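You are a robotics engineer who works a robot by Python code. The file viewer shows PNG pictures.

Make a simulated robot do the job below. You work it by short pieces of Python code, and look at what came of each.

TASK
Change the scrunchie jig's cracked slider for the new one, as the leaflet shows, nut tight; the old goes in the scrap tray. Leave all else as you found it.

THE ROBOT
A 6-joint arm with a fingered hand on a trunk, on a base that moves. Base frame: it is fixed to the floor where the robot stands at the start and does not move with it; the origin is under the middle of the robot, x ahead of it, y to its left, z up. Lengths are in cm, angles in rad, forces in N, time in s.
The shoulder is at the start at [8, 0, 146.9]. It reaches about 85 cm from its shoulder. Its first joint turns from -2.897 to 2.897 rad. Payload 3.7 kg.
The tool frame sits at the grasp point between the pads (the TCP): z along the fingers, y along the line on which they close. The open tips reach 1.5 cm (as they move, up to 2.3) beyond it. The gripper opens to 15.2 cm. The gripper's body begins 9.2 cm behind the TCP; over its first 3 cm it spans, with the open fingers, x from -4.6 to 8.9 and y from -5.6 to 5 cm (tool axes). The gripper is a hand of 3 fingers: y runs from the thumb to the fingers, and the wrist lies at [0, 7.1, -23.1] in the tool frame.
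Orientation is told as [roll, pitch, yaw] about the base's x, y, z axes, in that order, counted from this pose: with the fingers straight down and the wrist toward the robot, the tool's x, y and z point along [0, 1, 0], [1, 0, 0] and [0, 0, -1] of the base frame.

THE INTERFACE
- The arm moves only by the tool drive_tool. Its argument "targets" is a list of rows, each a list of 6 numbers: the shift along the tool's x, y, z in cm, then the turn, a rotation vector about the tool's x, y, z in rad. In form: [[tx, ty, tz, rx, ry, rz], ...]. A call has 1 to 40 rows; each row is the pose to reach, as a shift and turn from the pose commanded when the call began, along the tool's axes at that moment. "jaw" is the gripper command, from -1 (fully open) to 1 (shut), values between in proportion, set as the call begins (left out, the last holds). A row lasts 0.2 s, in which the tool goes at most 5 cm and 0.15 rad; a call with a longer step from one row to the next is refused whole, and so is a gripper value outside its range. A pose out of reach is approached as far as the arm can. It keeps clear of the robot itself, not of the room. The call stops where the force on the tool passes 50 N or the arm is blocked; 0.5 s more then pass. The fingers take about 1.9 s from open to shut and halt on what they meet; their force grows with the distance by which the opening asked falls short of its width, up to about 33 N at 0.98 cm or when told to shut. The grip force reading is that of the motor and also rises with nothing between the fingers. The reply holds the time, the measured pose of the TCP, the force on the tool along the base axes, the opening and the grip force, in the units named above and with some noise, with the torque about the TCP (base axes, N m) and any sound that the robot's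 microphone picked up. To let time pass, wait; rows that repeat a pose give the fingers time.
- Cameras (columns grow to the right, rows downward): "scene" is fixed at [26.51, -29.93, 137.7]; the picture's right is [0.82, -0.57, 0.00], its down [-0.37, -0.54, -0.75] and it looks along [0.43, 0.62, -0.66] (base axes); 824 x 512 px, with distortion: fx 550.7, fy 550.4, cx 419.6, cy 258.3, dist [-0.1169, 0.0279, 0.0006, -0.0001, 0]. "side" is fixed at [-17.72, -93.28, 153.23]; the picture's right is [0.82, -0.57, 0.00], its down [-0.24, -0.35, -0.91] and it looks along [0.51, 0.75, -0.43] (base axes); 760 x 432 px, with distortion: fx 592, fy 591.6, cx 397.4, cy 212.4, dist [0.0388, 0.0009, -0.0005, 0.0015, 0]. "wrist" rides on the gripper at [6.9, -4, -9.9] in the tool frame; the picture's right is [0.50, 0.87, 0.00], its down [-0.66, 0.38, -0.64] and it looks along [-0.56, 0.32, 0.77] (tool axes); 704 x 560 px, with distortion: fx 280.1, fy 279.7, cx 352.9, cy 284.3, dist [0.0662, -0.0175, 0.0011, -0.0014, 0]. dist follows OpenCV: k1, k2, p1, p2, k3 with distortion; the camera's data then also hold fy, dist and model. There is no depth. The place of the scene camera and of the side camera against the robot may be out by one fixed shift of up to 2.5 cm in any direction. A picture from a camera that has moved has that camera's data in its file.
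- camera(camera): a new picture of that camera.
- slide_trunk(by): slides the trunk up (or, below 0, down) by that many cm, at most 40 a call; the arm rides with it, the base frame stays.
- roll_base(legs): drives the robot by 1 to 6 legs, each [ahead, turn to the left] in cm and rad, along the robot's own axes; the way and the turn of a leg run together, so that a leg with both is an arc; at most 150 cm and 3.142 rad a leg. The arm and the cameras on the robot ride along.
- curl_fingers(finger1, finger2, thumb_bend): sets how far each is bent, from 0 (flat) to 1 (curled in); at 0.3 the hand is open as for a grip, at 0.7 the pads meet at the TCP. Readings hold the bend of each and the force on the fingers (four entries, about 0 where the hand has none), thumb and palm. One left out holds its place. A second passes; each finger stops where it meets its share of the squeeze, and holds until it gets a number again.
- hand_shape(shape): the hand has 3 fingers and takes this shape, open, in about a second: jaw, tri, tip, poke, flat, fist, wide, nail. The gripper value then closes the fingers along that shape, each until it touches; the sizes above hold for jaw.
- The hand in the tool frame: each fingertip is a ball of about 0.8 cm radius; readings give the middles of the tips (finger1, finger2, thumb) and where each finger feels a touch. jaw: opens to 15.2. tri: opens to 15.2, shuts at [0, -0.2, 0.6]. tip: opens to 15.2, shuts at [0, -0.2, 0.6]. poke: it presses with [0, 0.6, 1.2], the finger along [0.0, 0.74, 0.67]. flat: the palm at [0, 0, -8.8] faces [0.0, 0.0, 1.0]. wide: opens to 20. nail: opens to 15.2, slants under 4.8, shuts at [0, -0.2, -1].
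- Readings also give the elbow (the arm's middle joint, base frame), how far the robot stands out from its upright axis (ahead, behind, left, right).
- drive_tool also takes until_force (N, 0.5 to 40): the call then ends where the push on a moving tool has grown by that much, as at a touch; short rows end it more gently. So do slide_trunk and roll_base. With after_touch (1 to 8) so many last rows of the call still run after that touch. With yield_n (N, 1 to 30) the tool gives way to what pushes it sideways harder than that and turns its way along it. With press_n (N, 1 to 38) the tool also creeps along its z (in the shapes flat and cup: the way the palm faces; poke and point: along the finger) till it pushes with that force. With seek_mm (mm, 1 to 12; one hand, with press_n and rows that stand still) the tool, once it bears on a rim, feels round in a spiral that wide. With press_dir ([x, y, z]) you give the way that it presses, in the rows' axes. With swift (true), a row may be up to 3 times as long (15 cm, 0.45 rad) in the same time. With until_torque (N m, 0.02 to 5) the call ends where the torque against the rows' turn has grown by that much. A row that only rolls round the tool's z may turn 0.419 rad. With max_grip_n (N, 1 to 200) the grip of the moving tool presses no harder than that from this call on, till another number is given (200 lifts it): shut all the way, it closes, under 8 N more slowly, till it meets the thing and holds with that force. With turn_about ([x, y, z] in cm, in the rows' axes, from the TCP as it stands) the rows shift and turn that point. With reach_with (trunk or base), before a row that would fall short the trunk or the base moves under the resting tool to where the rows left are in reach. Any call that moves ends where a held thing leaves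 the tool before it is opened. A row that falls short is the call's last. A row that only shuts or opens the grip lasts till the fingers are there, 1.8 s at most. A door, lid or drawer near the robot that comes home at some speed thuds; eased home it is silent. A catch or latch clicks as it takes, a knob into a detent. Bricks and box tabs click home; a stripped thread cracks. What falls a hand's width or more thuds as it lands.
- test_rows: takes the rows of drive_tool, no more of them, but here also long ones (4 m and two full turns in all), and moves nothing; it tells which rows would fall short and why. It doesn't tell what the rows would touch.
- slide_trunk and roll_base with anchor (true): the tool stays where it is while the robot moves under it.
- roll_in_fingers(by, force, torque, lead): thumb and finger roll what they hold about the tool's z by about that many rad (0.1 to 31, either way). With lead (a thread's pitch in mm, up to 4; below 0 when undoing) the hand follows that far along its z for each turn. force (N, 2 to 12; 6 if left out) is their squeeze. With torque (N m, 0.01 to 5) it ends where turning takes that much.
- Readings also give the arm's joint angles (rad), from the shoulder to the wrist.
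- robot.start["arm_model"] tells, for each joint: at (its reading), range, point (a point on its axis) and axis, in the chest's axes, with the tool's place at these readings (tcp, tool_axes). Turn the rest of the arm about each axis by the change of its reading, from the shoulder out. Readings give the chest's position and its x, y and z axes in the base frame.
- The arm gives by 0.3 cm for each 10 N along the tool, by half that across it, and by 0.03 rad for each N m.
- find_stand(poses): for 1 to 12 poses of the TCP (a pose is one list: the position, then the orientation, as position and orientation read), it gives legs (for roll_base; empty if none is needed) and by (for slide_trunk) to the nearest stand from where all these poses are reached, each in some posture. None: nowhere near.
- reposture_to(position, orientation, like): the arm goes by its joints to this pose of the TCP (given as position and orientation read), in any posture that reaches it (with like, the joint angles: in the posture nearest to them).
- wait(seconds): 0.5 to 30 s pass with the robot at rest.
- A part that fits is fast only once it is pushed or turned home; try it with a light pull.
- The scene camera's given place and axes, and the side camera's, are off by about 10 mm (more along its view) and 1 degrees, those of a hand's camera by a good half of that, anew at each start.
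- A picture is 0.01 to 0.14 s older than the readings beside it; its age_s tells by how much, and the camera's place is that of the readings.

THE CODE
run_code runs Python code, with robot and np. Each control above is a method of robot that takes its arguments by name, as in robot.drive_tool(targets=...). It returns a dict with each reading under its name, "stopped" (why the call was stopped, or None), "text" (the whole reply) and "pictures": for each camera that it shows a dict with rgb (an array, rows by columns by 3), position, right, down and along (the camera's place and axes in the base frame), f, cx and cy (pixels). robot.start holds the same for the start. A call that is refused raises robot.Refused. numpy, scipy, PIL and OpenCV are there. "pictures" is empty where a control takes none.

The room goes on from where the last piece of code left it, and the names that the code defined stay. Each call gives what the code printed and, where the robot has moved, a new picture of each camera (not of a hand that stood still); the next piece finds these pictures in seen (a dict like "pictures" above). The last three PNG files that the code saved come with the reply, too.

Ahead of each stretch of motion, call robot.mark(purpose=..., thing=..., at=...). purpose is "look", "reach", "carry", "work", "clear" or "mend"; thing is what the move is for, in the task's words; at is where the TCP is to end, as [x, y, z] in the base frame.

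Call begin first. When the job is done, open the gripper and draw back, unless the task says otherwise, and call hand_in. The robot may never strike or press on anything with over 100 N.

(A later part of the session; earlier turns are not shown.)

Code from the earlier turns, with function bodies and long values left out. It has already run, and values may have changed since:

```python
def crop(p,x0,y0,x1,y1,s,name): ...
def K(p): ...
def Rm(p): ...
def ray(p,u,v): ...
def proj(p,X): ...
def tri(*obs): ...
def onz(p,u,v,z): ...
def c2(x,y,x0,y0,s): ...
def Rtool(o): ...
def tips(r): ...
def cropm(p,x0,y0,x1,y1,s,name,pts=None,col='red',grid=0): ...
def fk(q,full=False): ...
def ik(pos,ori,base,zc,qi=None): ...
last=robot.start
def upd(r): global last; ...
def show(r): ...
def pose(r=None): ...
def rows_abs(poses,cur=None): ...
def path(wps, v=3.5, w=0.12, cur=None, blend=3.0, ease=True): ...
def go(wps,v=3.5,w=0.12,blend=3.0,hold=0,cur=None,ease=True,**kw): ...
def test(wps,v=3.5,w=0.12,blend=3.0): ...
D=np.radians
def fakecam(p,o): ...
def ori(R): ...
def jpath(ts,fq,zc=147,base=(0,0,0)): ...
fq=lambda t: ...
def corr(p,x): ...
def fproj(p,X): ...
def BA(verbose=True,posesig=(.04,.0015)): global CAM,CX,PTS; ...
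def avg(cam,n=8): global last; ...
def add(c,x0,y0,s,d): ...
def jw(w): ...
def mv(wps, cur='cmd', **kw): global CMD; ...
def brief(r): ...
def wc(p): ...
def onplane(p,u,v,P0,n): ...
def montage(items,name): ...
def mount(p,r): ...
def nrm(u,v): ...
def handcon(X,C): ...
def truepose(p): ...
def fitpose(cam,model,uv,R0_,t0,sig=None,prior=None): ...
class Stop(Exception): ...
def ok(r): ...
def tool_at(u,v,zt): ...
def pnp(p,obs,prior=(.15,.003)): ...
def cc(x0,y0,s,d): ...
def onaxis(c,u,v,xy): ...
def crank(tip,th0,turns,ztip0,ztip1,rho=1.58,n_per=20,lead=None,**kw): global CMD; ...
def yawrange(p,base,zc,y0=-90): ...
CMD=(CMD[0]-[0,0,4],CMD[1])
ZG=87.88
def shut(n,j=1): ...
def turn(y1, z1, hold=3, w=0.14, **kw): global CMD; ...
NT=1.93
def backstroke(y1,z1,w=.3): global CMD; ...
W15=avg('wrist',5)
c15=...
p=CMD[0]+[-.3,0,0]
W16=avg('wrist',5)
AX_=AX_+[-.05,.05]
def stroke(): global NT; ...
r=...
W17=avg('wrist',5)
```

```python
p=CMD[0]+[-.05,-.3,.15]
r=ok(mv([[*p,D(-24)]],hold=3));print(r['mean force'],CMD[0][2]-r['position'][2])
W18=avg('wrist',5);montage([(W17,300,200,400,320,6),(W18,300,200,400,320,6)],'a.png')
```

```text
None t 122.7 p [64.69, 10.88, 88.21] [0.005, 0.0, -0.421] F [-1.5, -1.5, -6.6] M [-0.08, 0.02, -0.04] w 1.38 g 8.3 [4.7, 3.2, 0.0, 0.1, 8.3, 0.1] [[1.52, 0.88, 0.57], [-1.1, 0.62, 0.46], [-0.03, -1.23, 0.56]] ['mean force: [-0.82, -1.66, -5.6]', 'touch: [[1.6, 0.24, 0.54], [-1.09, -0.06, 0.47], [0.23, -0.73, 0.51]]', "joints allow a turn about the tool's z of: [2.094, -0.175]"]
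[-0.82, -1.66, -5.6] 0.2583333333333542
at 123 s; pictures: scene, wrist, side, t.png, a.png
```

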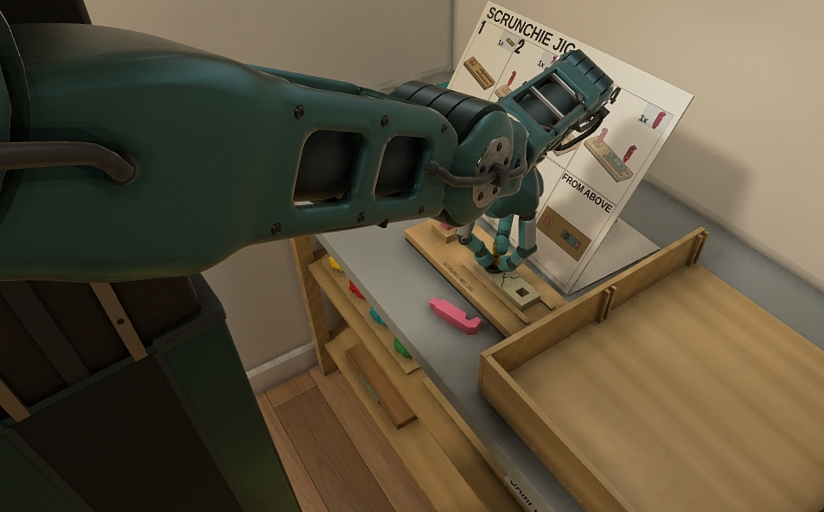

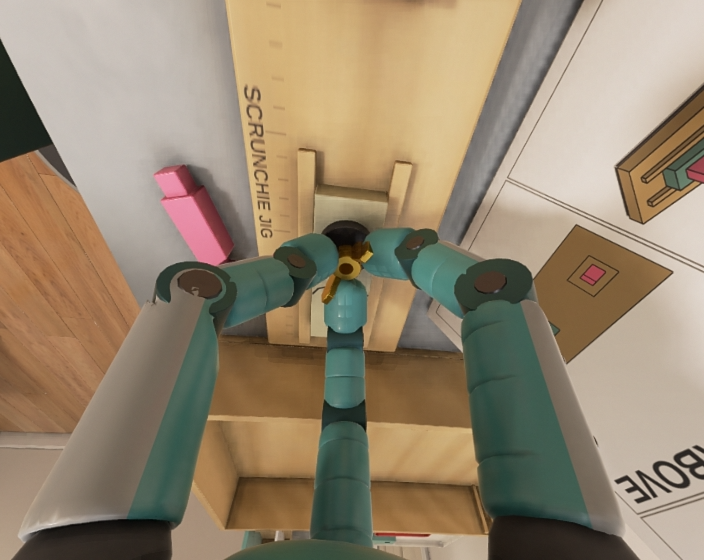

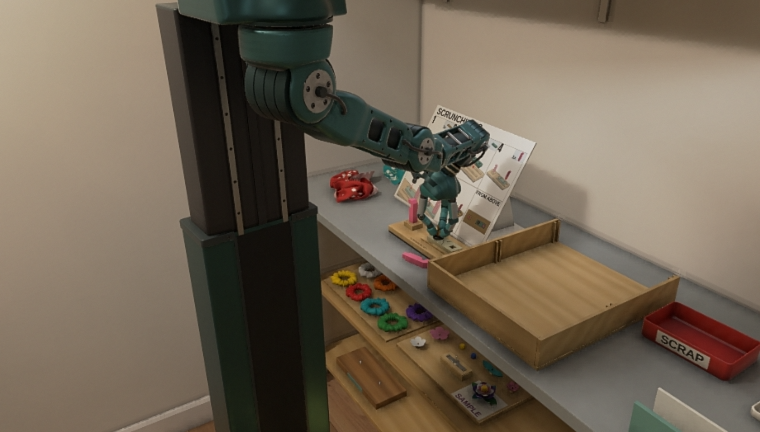

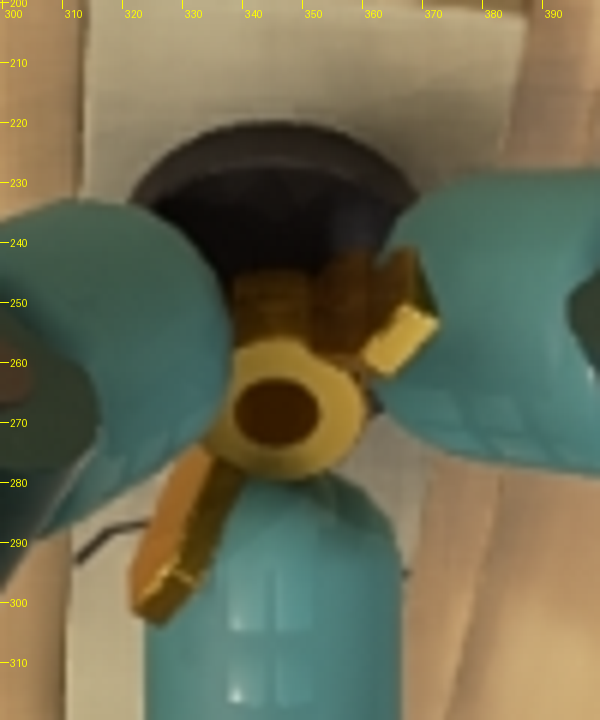

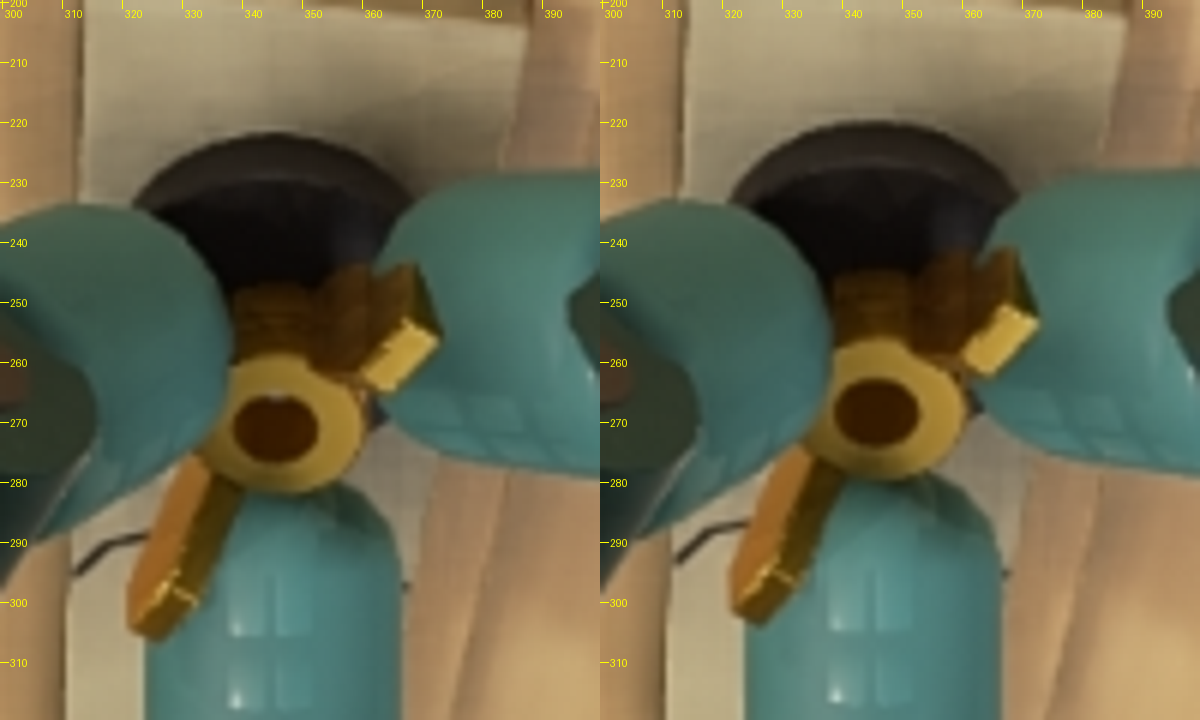

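```python
AX_=AX_+[0,-.05]
def stroke():
    global NT
    z=ZG-.05+(NT-1.65)*.125
    ok(backstroke(D(-144),z));r=ok(shut(8))
    r=ok(turn(D(-24),z+.04+.42));NT+=1/3;print('turns',round(NT,2),'mean',r['mean force'],'lag',round(CMD[0][2]-r['position'][2],2));return r
for i in range(3):
    r=stroke()
    if r['mean force'][2]>-2.2: break
W19=avg('wrist',5);cropm(wc(W19),220,140,470,360,5,'a.png',grid=10);print(truepose(W19))
```

```text
None t 127.9 p [64.95, 11.19, 87.83] [-0.003, 0.003, -2.512] F [0.2, 0.0, 1.0] M [0.01, 0.02, 0.01] w 4.94 g 0.0 [0.0, 0.0, 0.0, 0.0, 0.0, 0.0] [[2.82, 1.58, 0.59], [-2.79, 1.69, 0.63], [0.02, -3.27, 0.56]] ["joints allow a turn about the tool's z of: [0.0, -2.269]"]
None t 129.6 p [64.83, 11.16, 88.06] [-0.001, 0.005, -2.51] F [0.3, -0.4, 0.4] M [0.03, 0.04, 0.03] w 1.65 g 4.8 [1.4, 3.0, 0.0, 0.0, 0.7, 0.1] [[1.4, 0.79, 0.62], [-1.24, 0.69, 0.7], [0.01, -2.14, 0.69]] ['mean force: [0.43, -0.03, 0.18]', 'touch: [[0.67, 1.04, 0.7], [-0.84, 0.58, 1.19], [-0.53, -1.57, 0.4]]', "joints allow a turn about the tool's z of: [0.0, -2.269]"]
None t 133.5 p [64.92, 11.12, 88.22] [0.0, -0.002, -0.414] F [1.6, 2.6, -7.0] M [0.05, -0.02, -0.03] w 1.55 g 8.5 [6.4, 6.4, 0.0, 0.0, 4.5, 0.1] [[1.11, 0.6, 0.58], [-1.21, 0.68, 0.59], [0.03, -1.66, 0.6]] ['mean force: [1.68, 2.16, -7.01]', 'touch: [[0.47, 0.51, 0.52], [-0.81, 0.31, 0.58], [-0.54, -1.27, 0.55]]', "joints allow a turn about the tool's z of: [2.094, -0.175]"]
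turns 3.26 mean [1.68, 2.16, -7.01] lag 0.23
None t 137.2 p [64.85, 11.2, 87.95] [-0.001, 0.002, -2.511] F [-0.3, -0.1, -0.3] M [0.02, 0.01, -0.02] w 4.92 g 0.0 [0.0, 0.1, 0.0, 0.0, 0.0, 0.0] [[2.79, 1.59, 0.58], [-2.74, 1.56, 0.6], [-0.06, -3.37, 0.51]] ["joints allow a turn about the tool's z of: [0.0, -2.269]"]
None t 139.3 p [64.88, 11.19, 88.07] [0.001, 0.002, -2.51] F [1.4, 1.3, 0.0] M [0.02, 0.0, 0.02] w 1.41 g 5.8 [5.8, 4.3, 0.0, 0.0, 3.5, 0.0] [[1.12, 0.71, 0.67], [-1.41, 0.8, 0.49], [-0.13, -1.3, 0.53]] ['mean force: [0.11, 0.46, 0.14]', 'touch: [[0.58, 0.43, 0.55], [-0.87, 1.12, 0.53], [0.36, -0.82, 0.47]]', "joints allow a turn about the tool's z of: [0.0, -2.269]"]
None t 143.6 p [64.77, 11.22, 88.12] [0.0, 0.006, -0.413] F [-2.9, 0.6, -4.7] M [0.03, 0.04, -0.03] w 1.23 g 7.9 [7.9, 5.8, 0.1, 0.0, 5.1, 0.1] [[1.12, 0.71, 0.67], [-1.27, 0.78, 0.63], [0.02, -1.21, 0.52]] ['mean force: [-2.56, -0.44, -4.48]', 'touch: [[0.65, 0.55, 0.55], [-0.88, 1.15, 0.61], [0.3, -0.74, 0.53]]', "joints allow a turn about the tool's z of: [2.094, -0.175]"]
turns 3.6 mean [-2.56, -0.44, -4.48] lag 0.37
None t 147.7 p [64.85, 11.09, 88.07] [-0.001, 0.008, -2.514] F [0.2, 0.4, -0.4] M [0.03, 0.01, -0.04] w 4.95 g 0.1 [0.0, 0.0, 0.0, 0.0, 0.0, 0.0] [[2.86, 1.61, 0.6], [-2.99, 1.8, 0.54], [-0.05, -3.3, 0.62]] ["joints allow a turn about the tool's z of: [0.0, -2.269]"]
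None t 149.6 p [64.8, 11.11, 88.07] [-0.001, 0.007, -2.507] F [0.4, 0.2, 0.4] M [0.05, -0.01, 0.01] w 1.4 g 8.6 [0.6, 1.1, 0.0, 0.0, 2.3, 0.0] [[1.86, 1.08, 0.61], [-1.35, 0.75, 0.6], [0.03, -1.23, 0.7]] ['mean force: [-0.03, -0.09, 0.0]', 'touch: [[1.83, 0.43, 0.49], [-1.37, 0.17, 0.71], [0.06, -0.62, 0.73]]', "joints allow a turn about the tool's z of: [0.0, -2.269]"]
None t 153.9 p [64.85, 10.95, 88.2] [0.002, 0.003, -0.416] F [-0.6, -3.3, -6.3] M [-0.02, 0.03, -0.02] w 1.28 g 7.6 [6.8, 4.5, 0.0, 0.0, 11.3, 0.0] [[1.61, 0.95, 0.52], [-1.22, 0.67, 0.53], [-0.02, -1.17, 0.66]] ['mean force: [-0.28, -2.34, -5.32]', 'touch: [[1.66, 0.38, 0.55], [-1.08, 0.14, 0.47], [0.09, -0.75, 0.71]]', "joints allow a turn about the tool's z of: [2.094, -0.175]"]
turns 3.93 mean [-0.28, -2.34, -5.32] lag 0.33
(array([64.75275478, 10.96768411, 88.22403713]), array([ 0.0028241 ,  0.00413051, -0.41728649]))
at 154 s; pictures: scene, wrist, side, a.png
```

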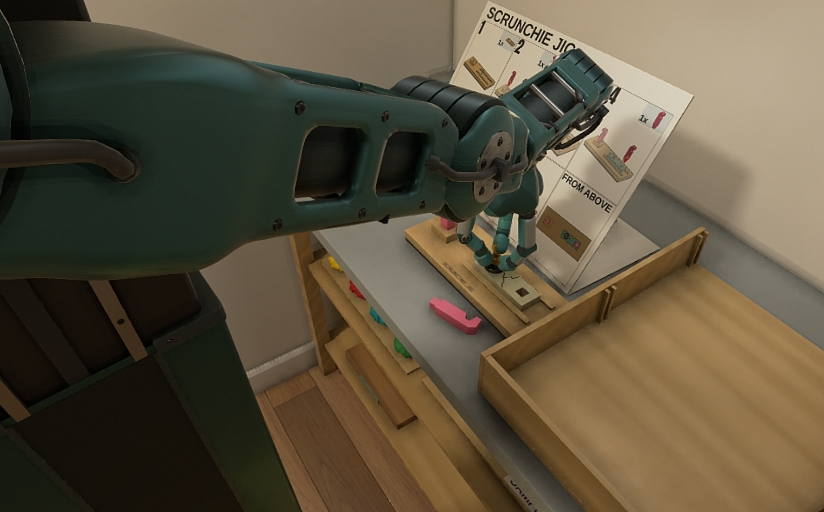

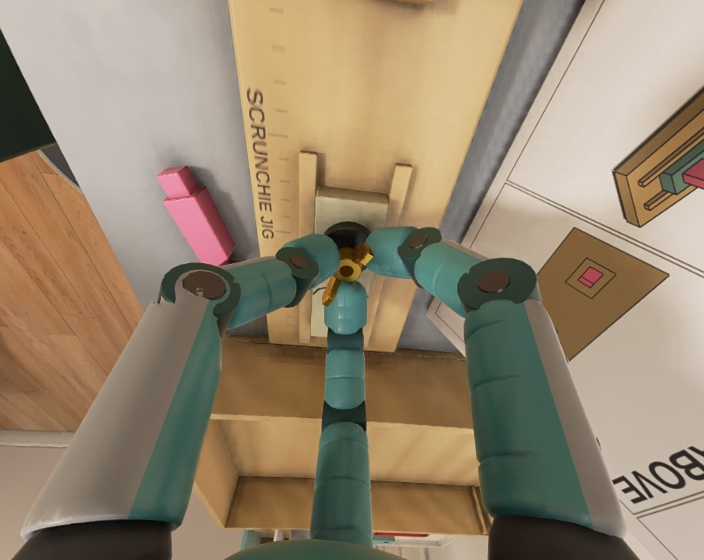

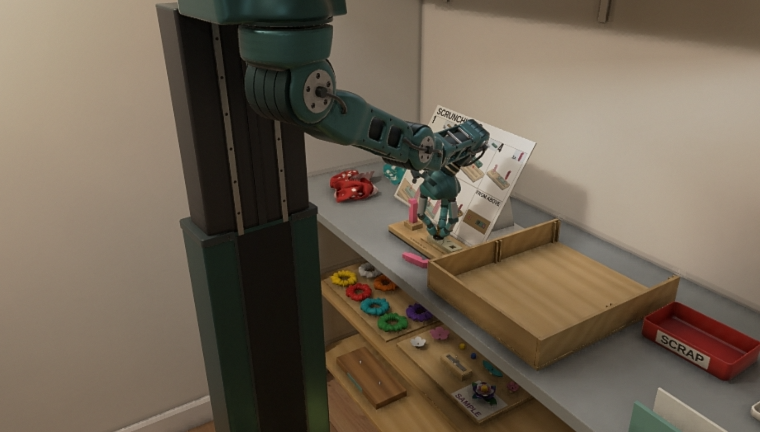

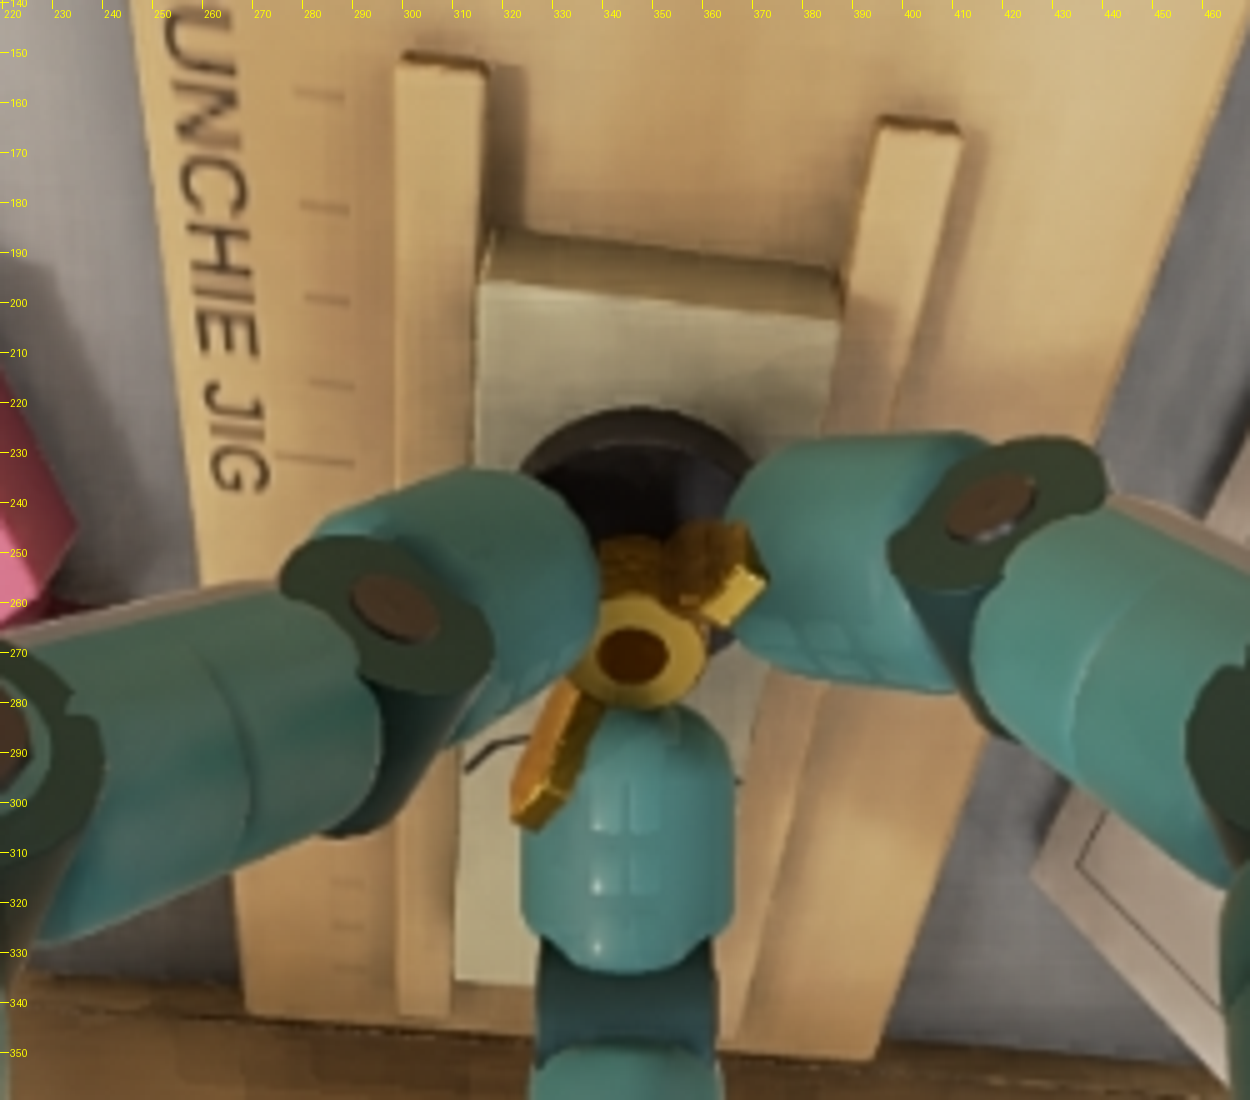

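```python
c19=pnp(W19,cc(220,140,5,{'sl_NL':(481,279),'sl_FL':(838,321),'railNL':(396,64),'railFL':(875,128),'railN':(398,1015),'bdNR':(248,1015),'bdFR':(874,1060)}))
print(onaxis(c19,*c2(632,655,220,140,5),PTS['stud'][:2]).round(2))
c17=pnp(W17,cc(220,140,5,{'sl_NL':(473,281),'sl_FL':(839,322),'railNL':(386,63),'railFL':(875,126),'railN':(395,1023),'bdNR':(244,1022),'bdFR':(879,1063)}))
print(onaxis(c17,*c2(629,657,220,140,5),PTS['stud'][:2]).round(2))
def stroke():
    global NT
    z=ZG+.2+(NT-3.93)*.105
    ok(backstroke(D(-144),z));r=ok(shut(8))
    r=ok(turn(D(-24),z+.04+.42));NT+=1/3;print('turns',round(NT,2),'mean',r['mean force'],'lag',round(CMD[0][2]-r['position'][2],2));return r
for i in range(3):
    r=stroke()
    if r['mean force'][2]>-2.2: break
W20=avg('wrist',5);cropm(wc(W20),220,140,470,360,5,'a.png',grid=10);print(truepose(W20))
```

```text
pnp shift [0.16 0.01 0.12] res 1.5
[64.91 11.2  87.66]
pnp shift [ 0.06 -0.05  0.11] res 1.7
[64.91 11.2  87.57]
None t 158.7 p [64.85, 11.06, 88.08] [-0.003, 0.007, -2.519] F [-0.4, 0.5, 0.1] M [0.0, -0.02, -0.02] w 4.8 g 0.1 [0.0, 0.0, 0.0, 0.1, 0.0, 0.0] [[2.81, 1.64, 0.62], [-2.8, 1.63, 0.57], [0.04, -3.27, 0.53]] ["joints allow a turn about the tool's z of: [0.0, -2.269]"]
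None t 161.1 p [64.8, 11.15, 88.13] [-0.004, 0.004, -2.515] F [0.9, -0.3, -0.6] M [0.0, 0.0, -0.02] w 1.81 g 5.5 [3.3, 5.8, 0.0, 0.0, 3.8, 0.0] [[1.33, 0.77, 0.62], [-1.11, 0.63, 0.49], [0.0, -1.93, 0.61]] ['mean force: [0.36, -0.29, 0.01]', 'touch: [[0.7, 0.91, 0.64], [-0.54, 0.28, 0.61], [-0.39, -1.43, 0.41]]', "joints allow a turn about the tool's z of: [0.0, -2.269]"]
None t 165.3 p [64.87, 11.01, 88.5] [-0.001, -0.003, -0.416] F [0.4, 0.5, 0.1] M [0.02, -0.04, 0.0] w 1.7 g 5.8 [2.0, 2.4, 0.0, 0.0, 1.6, 0.1] [[0.92, 0.51, 0.27], [-0.93, 0.53, 0.59], [-0.06, -1.42, 0.23]] ['mean force: [-0.03, -0.07, -0.02]', 'touch: [[0.38, 0.55, 0.42], [-0.76, 0.26, 0.48], [-0.2, -0.98, 0.35]]', "joints allow a turn about the tool's z of: [2.094, -0.175]"]
turns 4.26 mean [-0.03, -0.07, -0.02] lag 0.04
(array([64.80714886, 11.05481567, 88.6100214 ]), array([-0.000764  , -0.00117965, -0.41596298]))
at 165 s; pictures: scene, wrist, side, a.png
```

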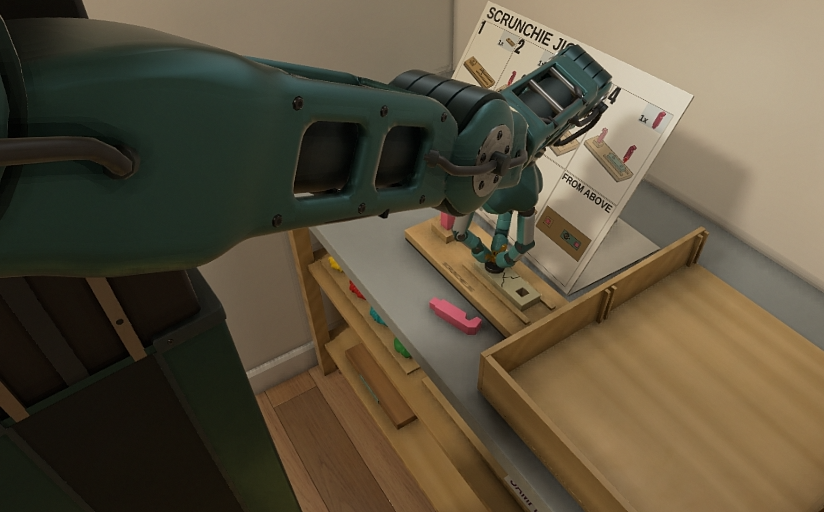

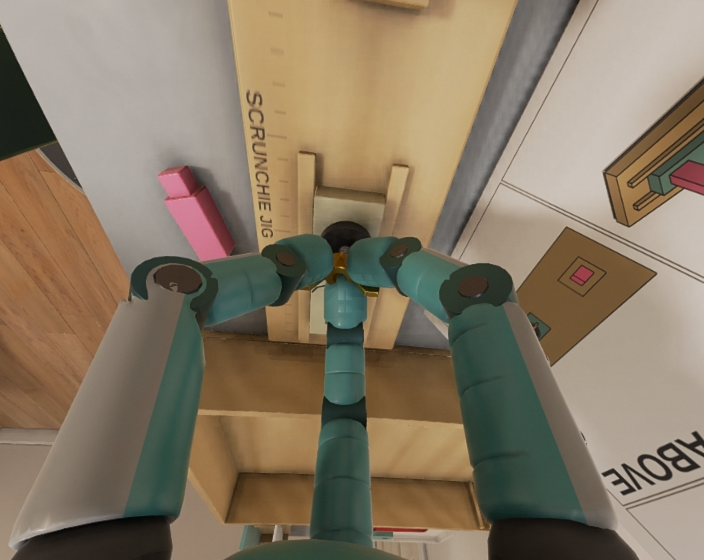

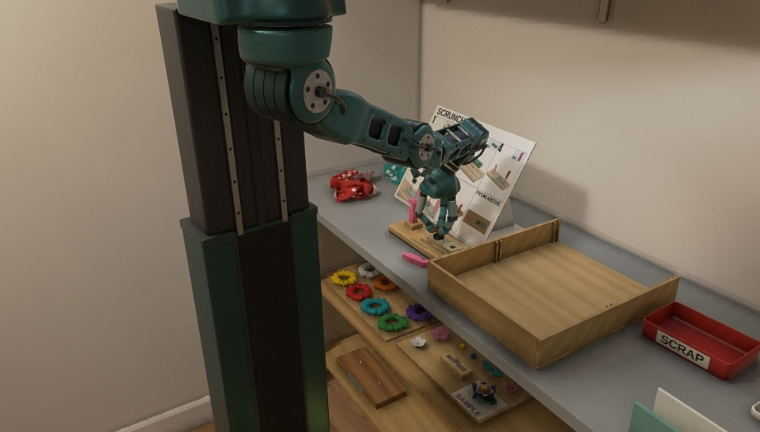

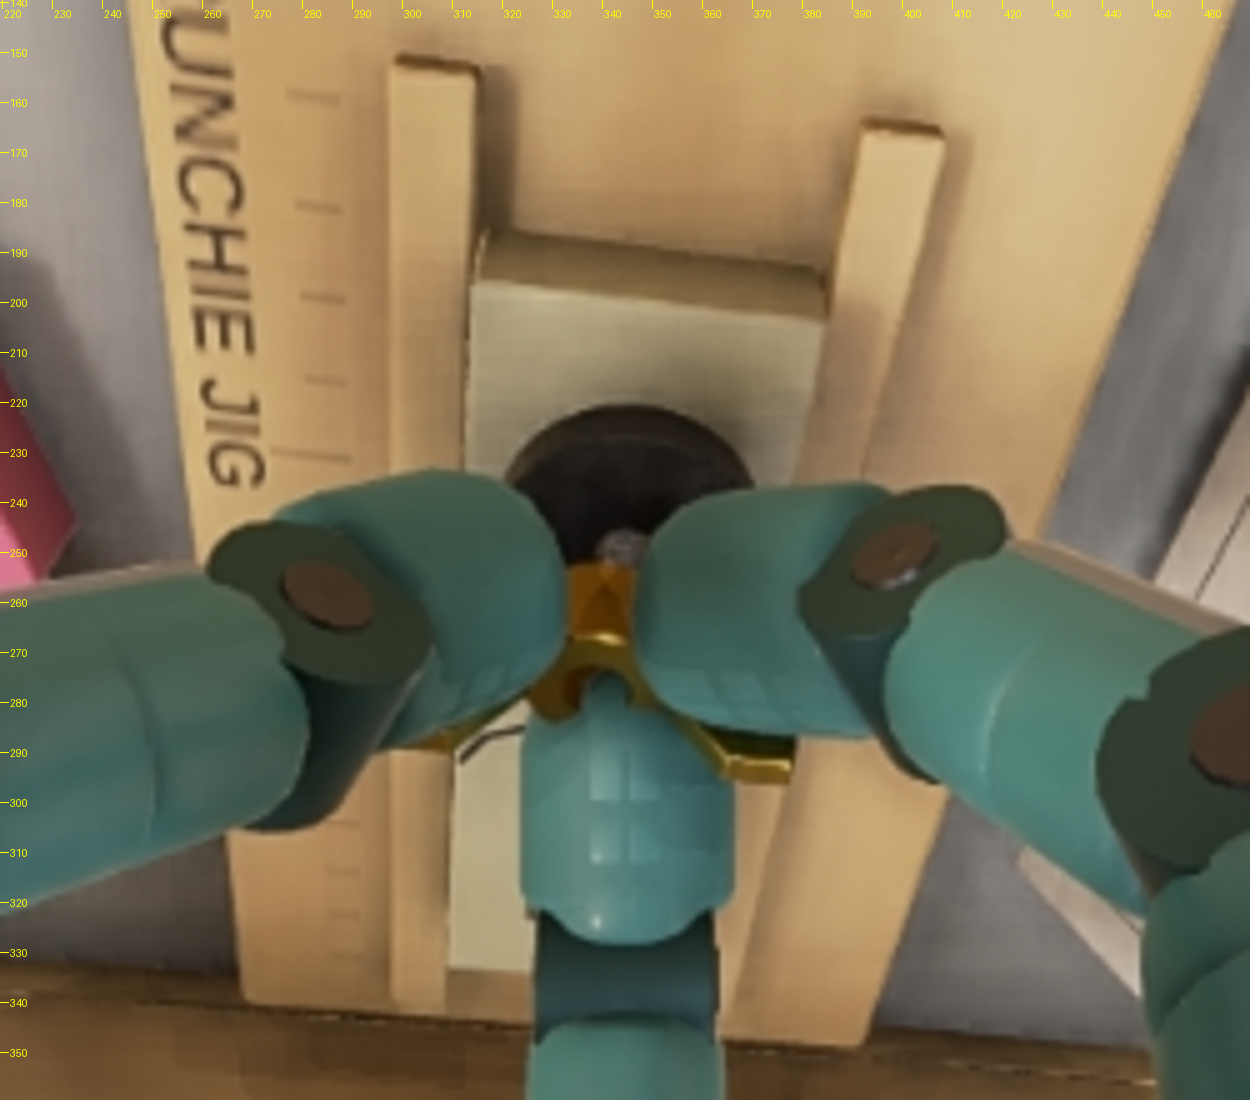

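```python
r20=last;W20=avg('wrist',10);S20=avg('scene',10);D20=avg('side',10)
def gam(p,g=.65):
    q=dict(p);q['rgb']=(255*(p['rgb']/255.)**g).astype(np.uint8);return q
cropm(gam(W20),290,230,395,310,12,'a.png',grid=10)
montage([(gam(S20),470,230,525,285,12),(gam(D20),420,215,460,250,16)],'b.png')
```

```text
at 165 s; pictures: a.png, t.png, b.png
```

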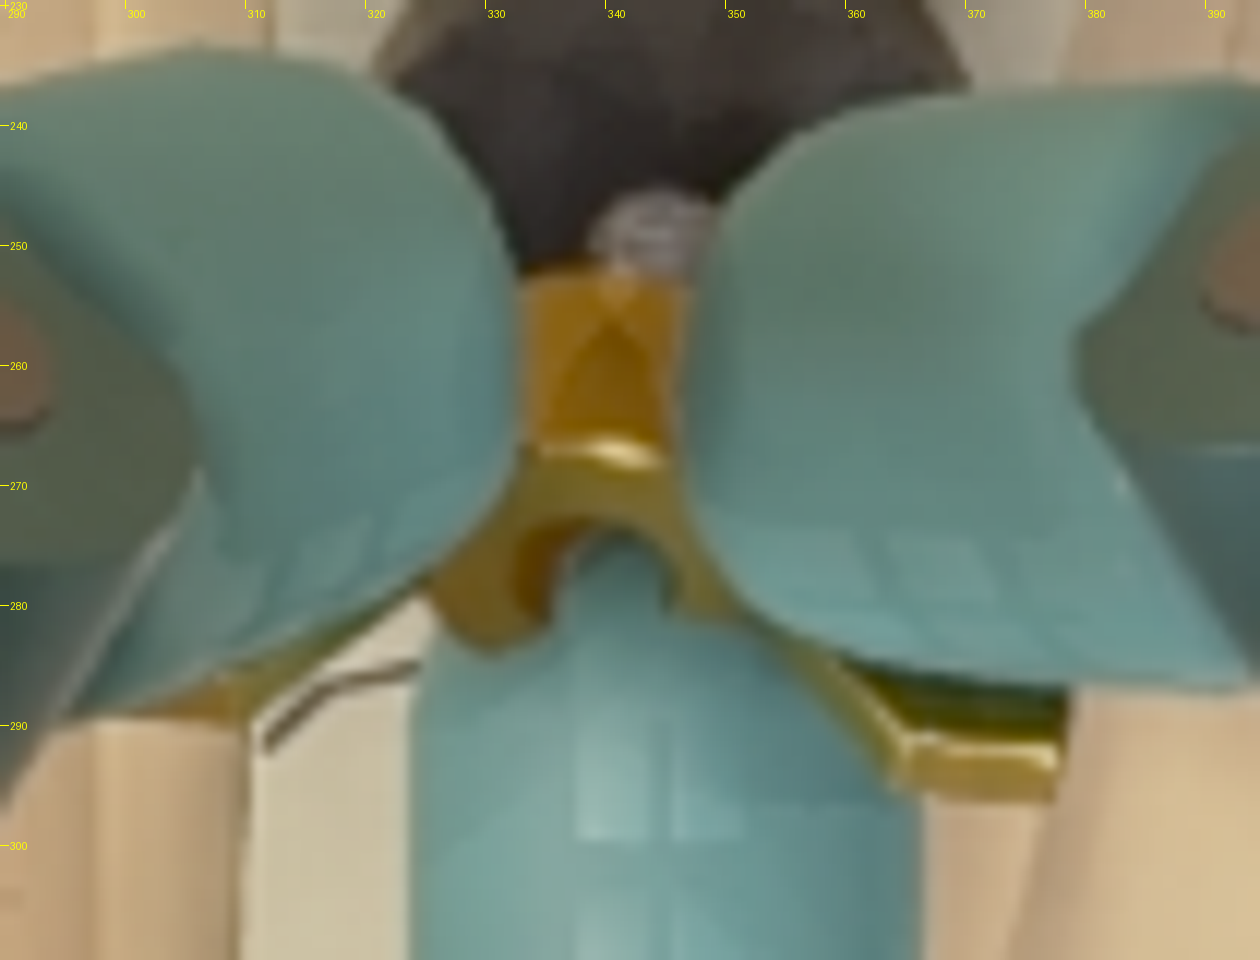

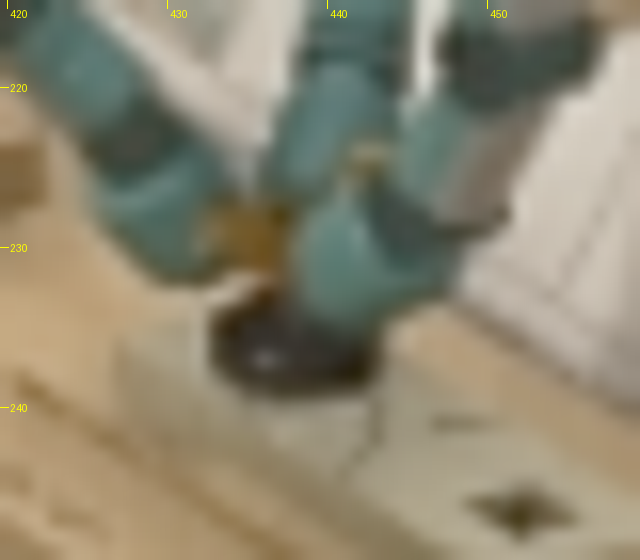

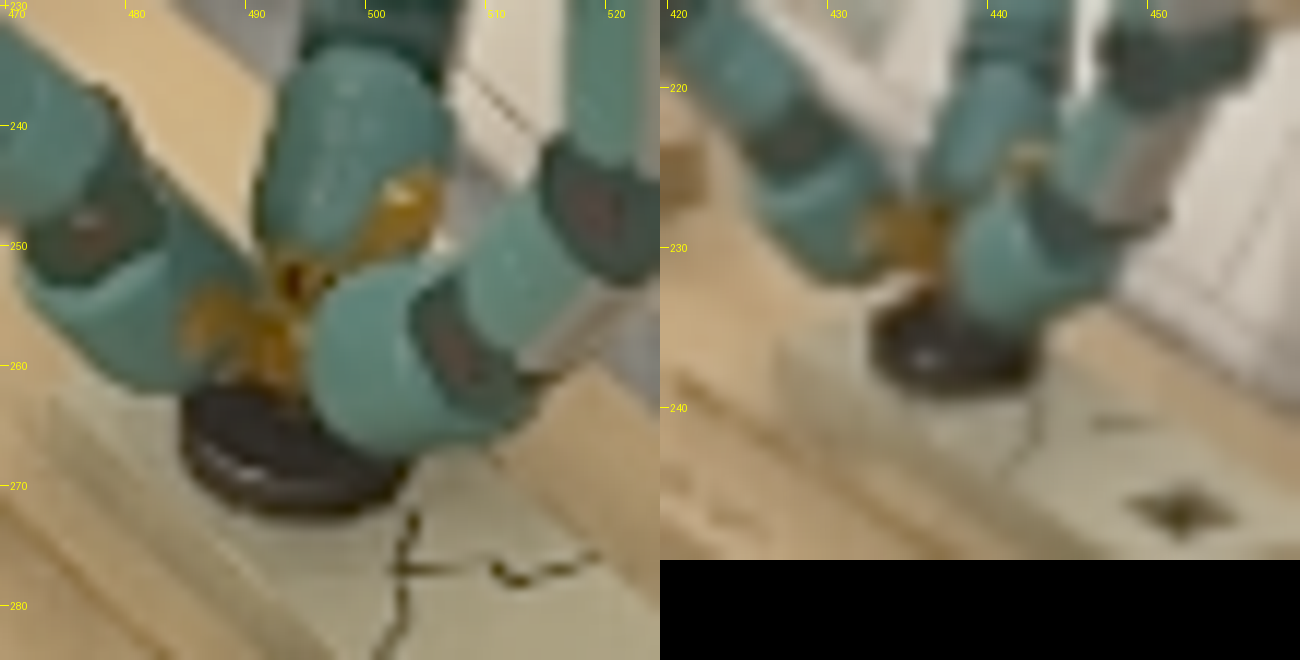

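```python
robot.mark(purpose='carry',thing='wing nut',at=[55.7,20,83.5])
p=CMD[0]
wp=[[p[0]-.3,p[1]+.2,89.1,D(-27)],[61.5,14,88.3,D(-38)],[57,18.6,86.3,D(-48)],[55.7,20,84.2,D(-50)]]
test(wp+[[55.7,20,83.2,D(-50)]],v=1.2,blend=1.5)
r=ok(mv(wp,v=1.2,blend=1.5))
W21=avg('wrist',6);cropm(gam(W21),290,210,410,310,10,'a.png',grid=10)
```

```text
15 would fall short: row 1, 2, 3, 4 (row 1: joint 5 at its end (1 is at the shoulder); short by 0.6 cm and 0.035 rad; another posture of the arm reaches the last pose; with reach_with the robot looks for a place from which the rows are in reach)
fingertips at the last pose, as now bent (base frame): [[56.7, 20.3, 83.0], [55.3, 19.2, 82.6], [54.7, 21.3, 83.0]]
None t 166.0 p [64.86, 11.26, 88.68] [-0.002, -0.001, -0.424] F [0.3, -0.1, -0.6] M [-0.02, 0.01, 0.03] w 1.77 g 5.9 [2.0, 2.2, 0.0, 0.0, 1.7, 0.0] [[0.92, 0.51, 0.27], [-0.93, 0.53, 0.59], [-0.06, -1.42, 0.23]] ['touch: [[0.4, 0.5, 0.35], [-0.62, 0.32, 0.48], [-0.16, -1.07, 0.42]]', 'out of reach, approached as far as the arm can: row 1 (row 1: joint 5 at its end (1 is at the shoulder); short by 0.6 cm and 0.035 rad)', "joints allow a turn about the tool's z of: [2.094, -0.175]"]
at 166 s; pictures: scene, wrist, side, a.png
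```

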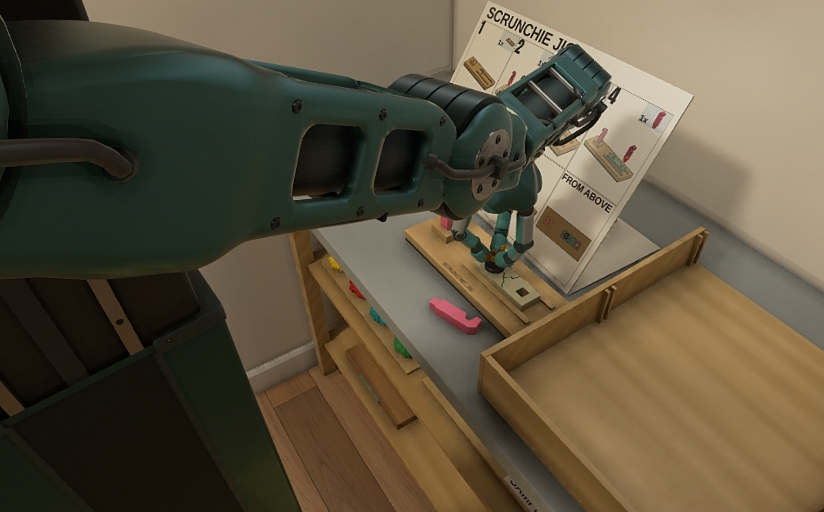

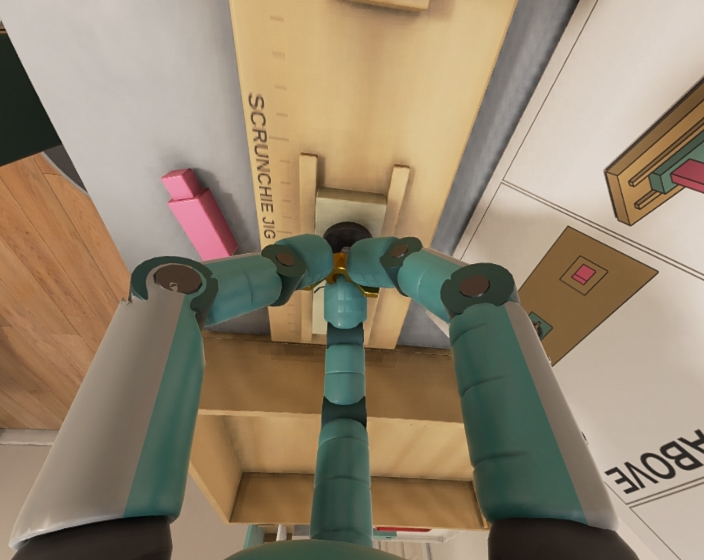

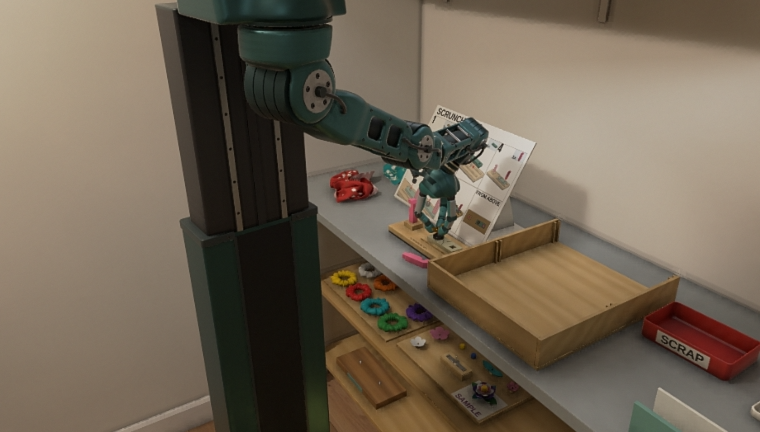

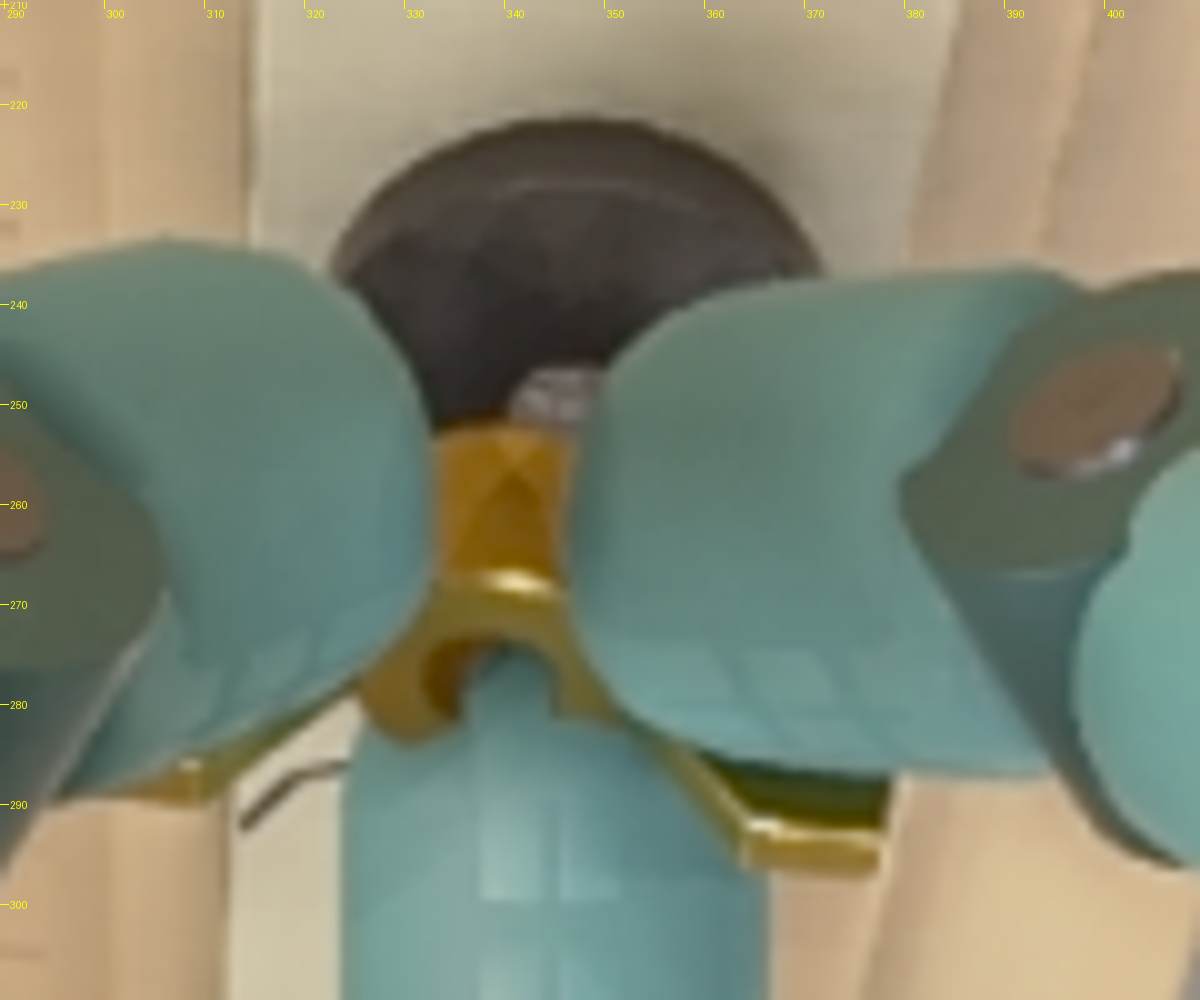

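```python
def mv(wps,v=3.5,w=0.12,blend=3.0,hold=0,ease=True,**kw):
    global CMD
    ps=path(wps,v,w,CMD,blend,ease);rows=rows_abs(ps,CMD);rows+=[rows[-1]]*hold
    t=robot.test_rows(targets=rows)['text']
    if 'every row is in reach' not in t: raise Stop(t)
    r=upd(robot.drive_tool(targets=rows,**kw))
    if 'out of reach' in r['text'] and not r['stopped']: r['stopped']='out of reach'
    CMD=(ps[-1][0].copy(),ps[-1][1].copy()) if r['stopped'] is None else pose(r)
    return r
CMD=pose()
p=CMD[0]
wp=[[p[0],p[1]+.1,88.8,D(-38)],[62,14,88.4,D(-52)],[57,18.6,86.3,D(-60)],[55.7,20,84.2,D(-60)]]
r=ok(mv(wp,v=1.2,blend=1.5))
W21=avg('wrist',6);cropm(gam(W21),290,210,410,310,10,'a.png',grid=10)
```

```text
None t 169.5 p [55.65, 19.97, 84.13] [0.0, 0.001, -1.045] F [-0.4, -0.6, 0.4] M [-0.02, 0.05, 0.0] w 1.6 g 5.5 [2.3, 2.5, 0.1, 0.0, 2.4, 0.0] [[0.78, 0.51, 0.29], [-0.93, 0.53, 0.59], [0.0, -1.35, 0.3]] ['touch: [[0.45, 0.27, 0.41], [-0.65, 0.28, 0.6], [-0.07, -0.87, 0.42]]', "joints allow a turn about the tool's z of: [1.222, -0.873]"]
at 169 s; pictures: scene, wrist, side, a.png
```

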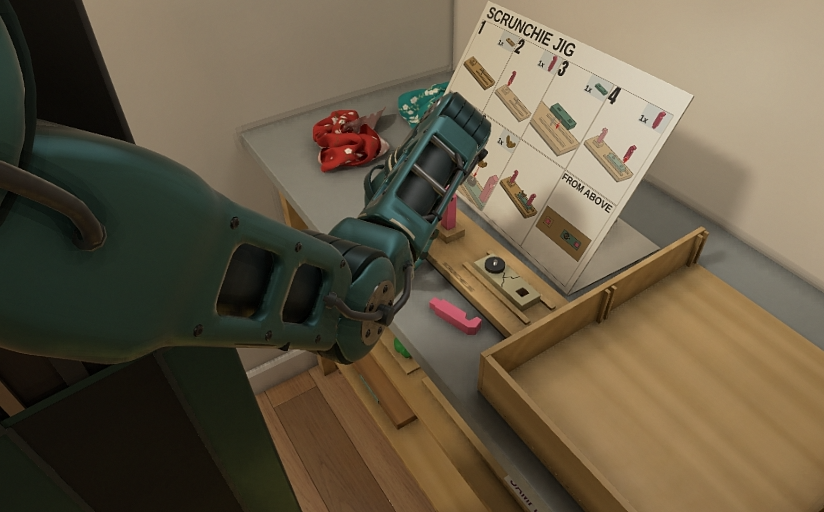

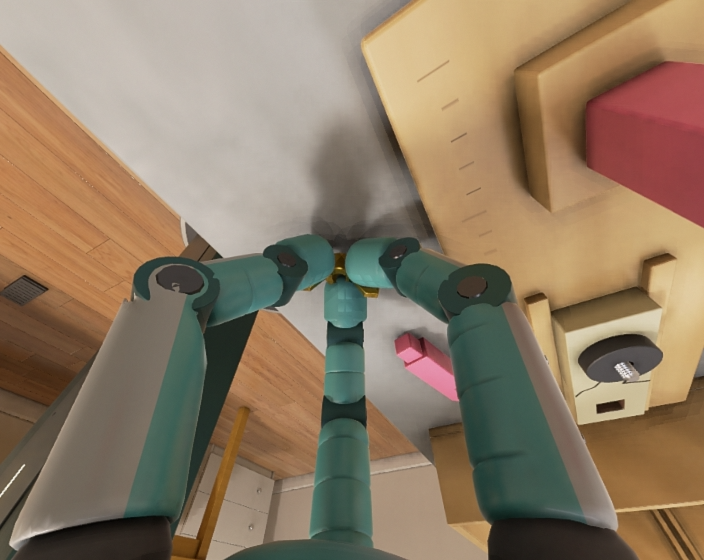

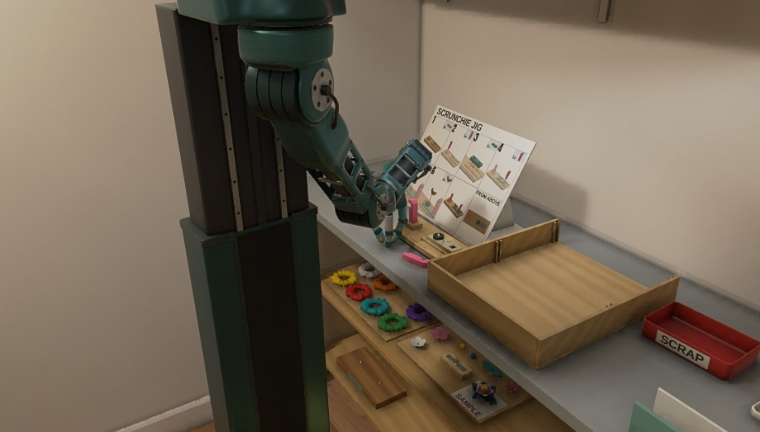

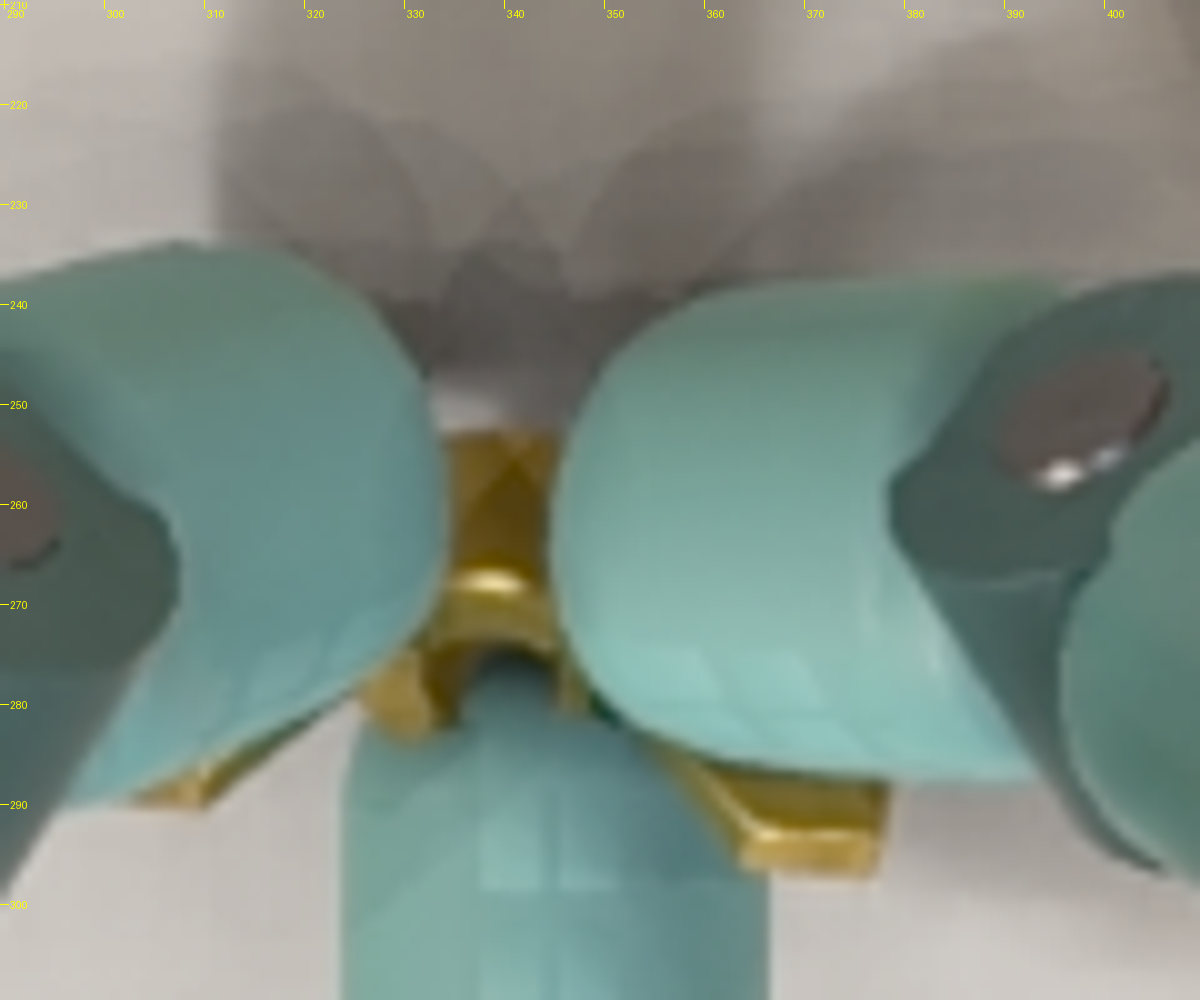

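```python
r=mv([[55.7,20,83.1,D(-60)]],v=.22,ease=False,until_force=1.5);brief(r)
robot.mark(purpose='clear',thing='wing nut',at=[55.7,20,89])
r=ok(upd(robot.drive_tool(targets=[[0]*6],jaw=jw(4.9))));r22=r
W22=avg('wrist',6);cropm(gam(W22),280,200,420,320,9,'a.png',grid=10)
```

```text
stopped in row 5: the force on the tool changed by as much as was asked; the commanded pose now lies on the row's line, as far along as the tool got t 170.9 p [55.68, 19.85, 83.54] [0.0, 0.003, -1.045] F [-0.1, -0.8, 0.0] M [-0.04, 0.03, 0.01] w 1.49 g 6.5 [2.6, 3.7, 0.0, 0.0, 3.5, 0.1] [[0.78, 0.51, 0.29], [-0.93, 0.53, 0.59], [0.12, -1.47, 0.51]] ['touch: [[0.39, 0.29, 0.37], [-0.77, 0.32, 0.56], [-0.14, -0.86, 0.37]]', "joints allow a turn about the tool's z of: [1.222, -1.396]", "stopped in row 5: the force on the tool changed by as much as was asked; the commanded pose now lies on the row's line, as far along as the tool got"]
None t 172.8 p [55.14, 20.05, 83.67] [0.004, -0.001, -1.043] F [-9.5, 2.0, 4.0] M [-0.02, -0.27, 0.05] w 5.03 g 0.1 [9.7, 0.0, 0.0, 0.0, 0.0, 0.0] [[2.71, 1.6, 0.48], [-2.87, 1.71, 0.55], [-0.01, -3.31, 0.54]] ['mean force: [-3.91, 0.24, 1.9]', 'touch: [[4.63, 2.7, -0.4], -, -]', "joints allow a turn about the tool's z of: [1.222, -1.396]"]
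at 173 s; pictures: scene, wrist, side, a.png
```

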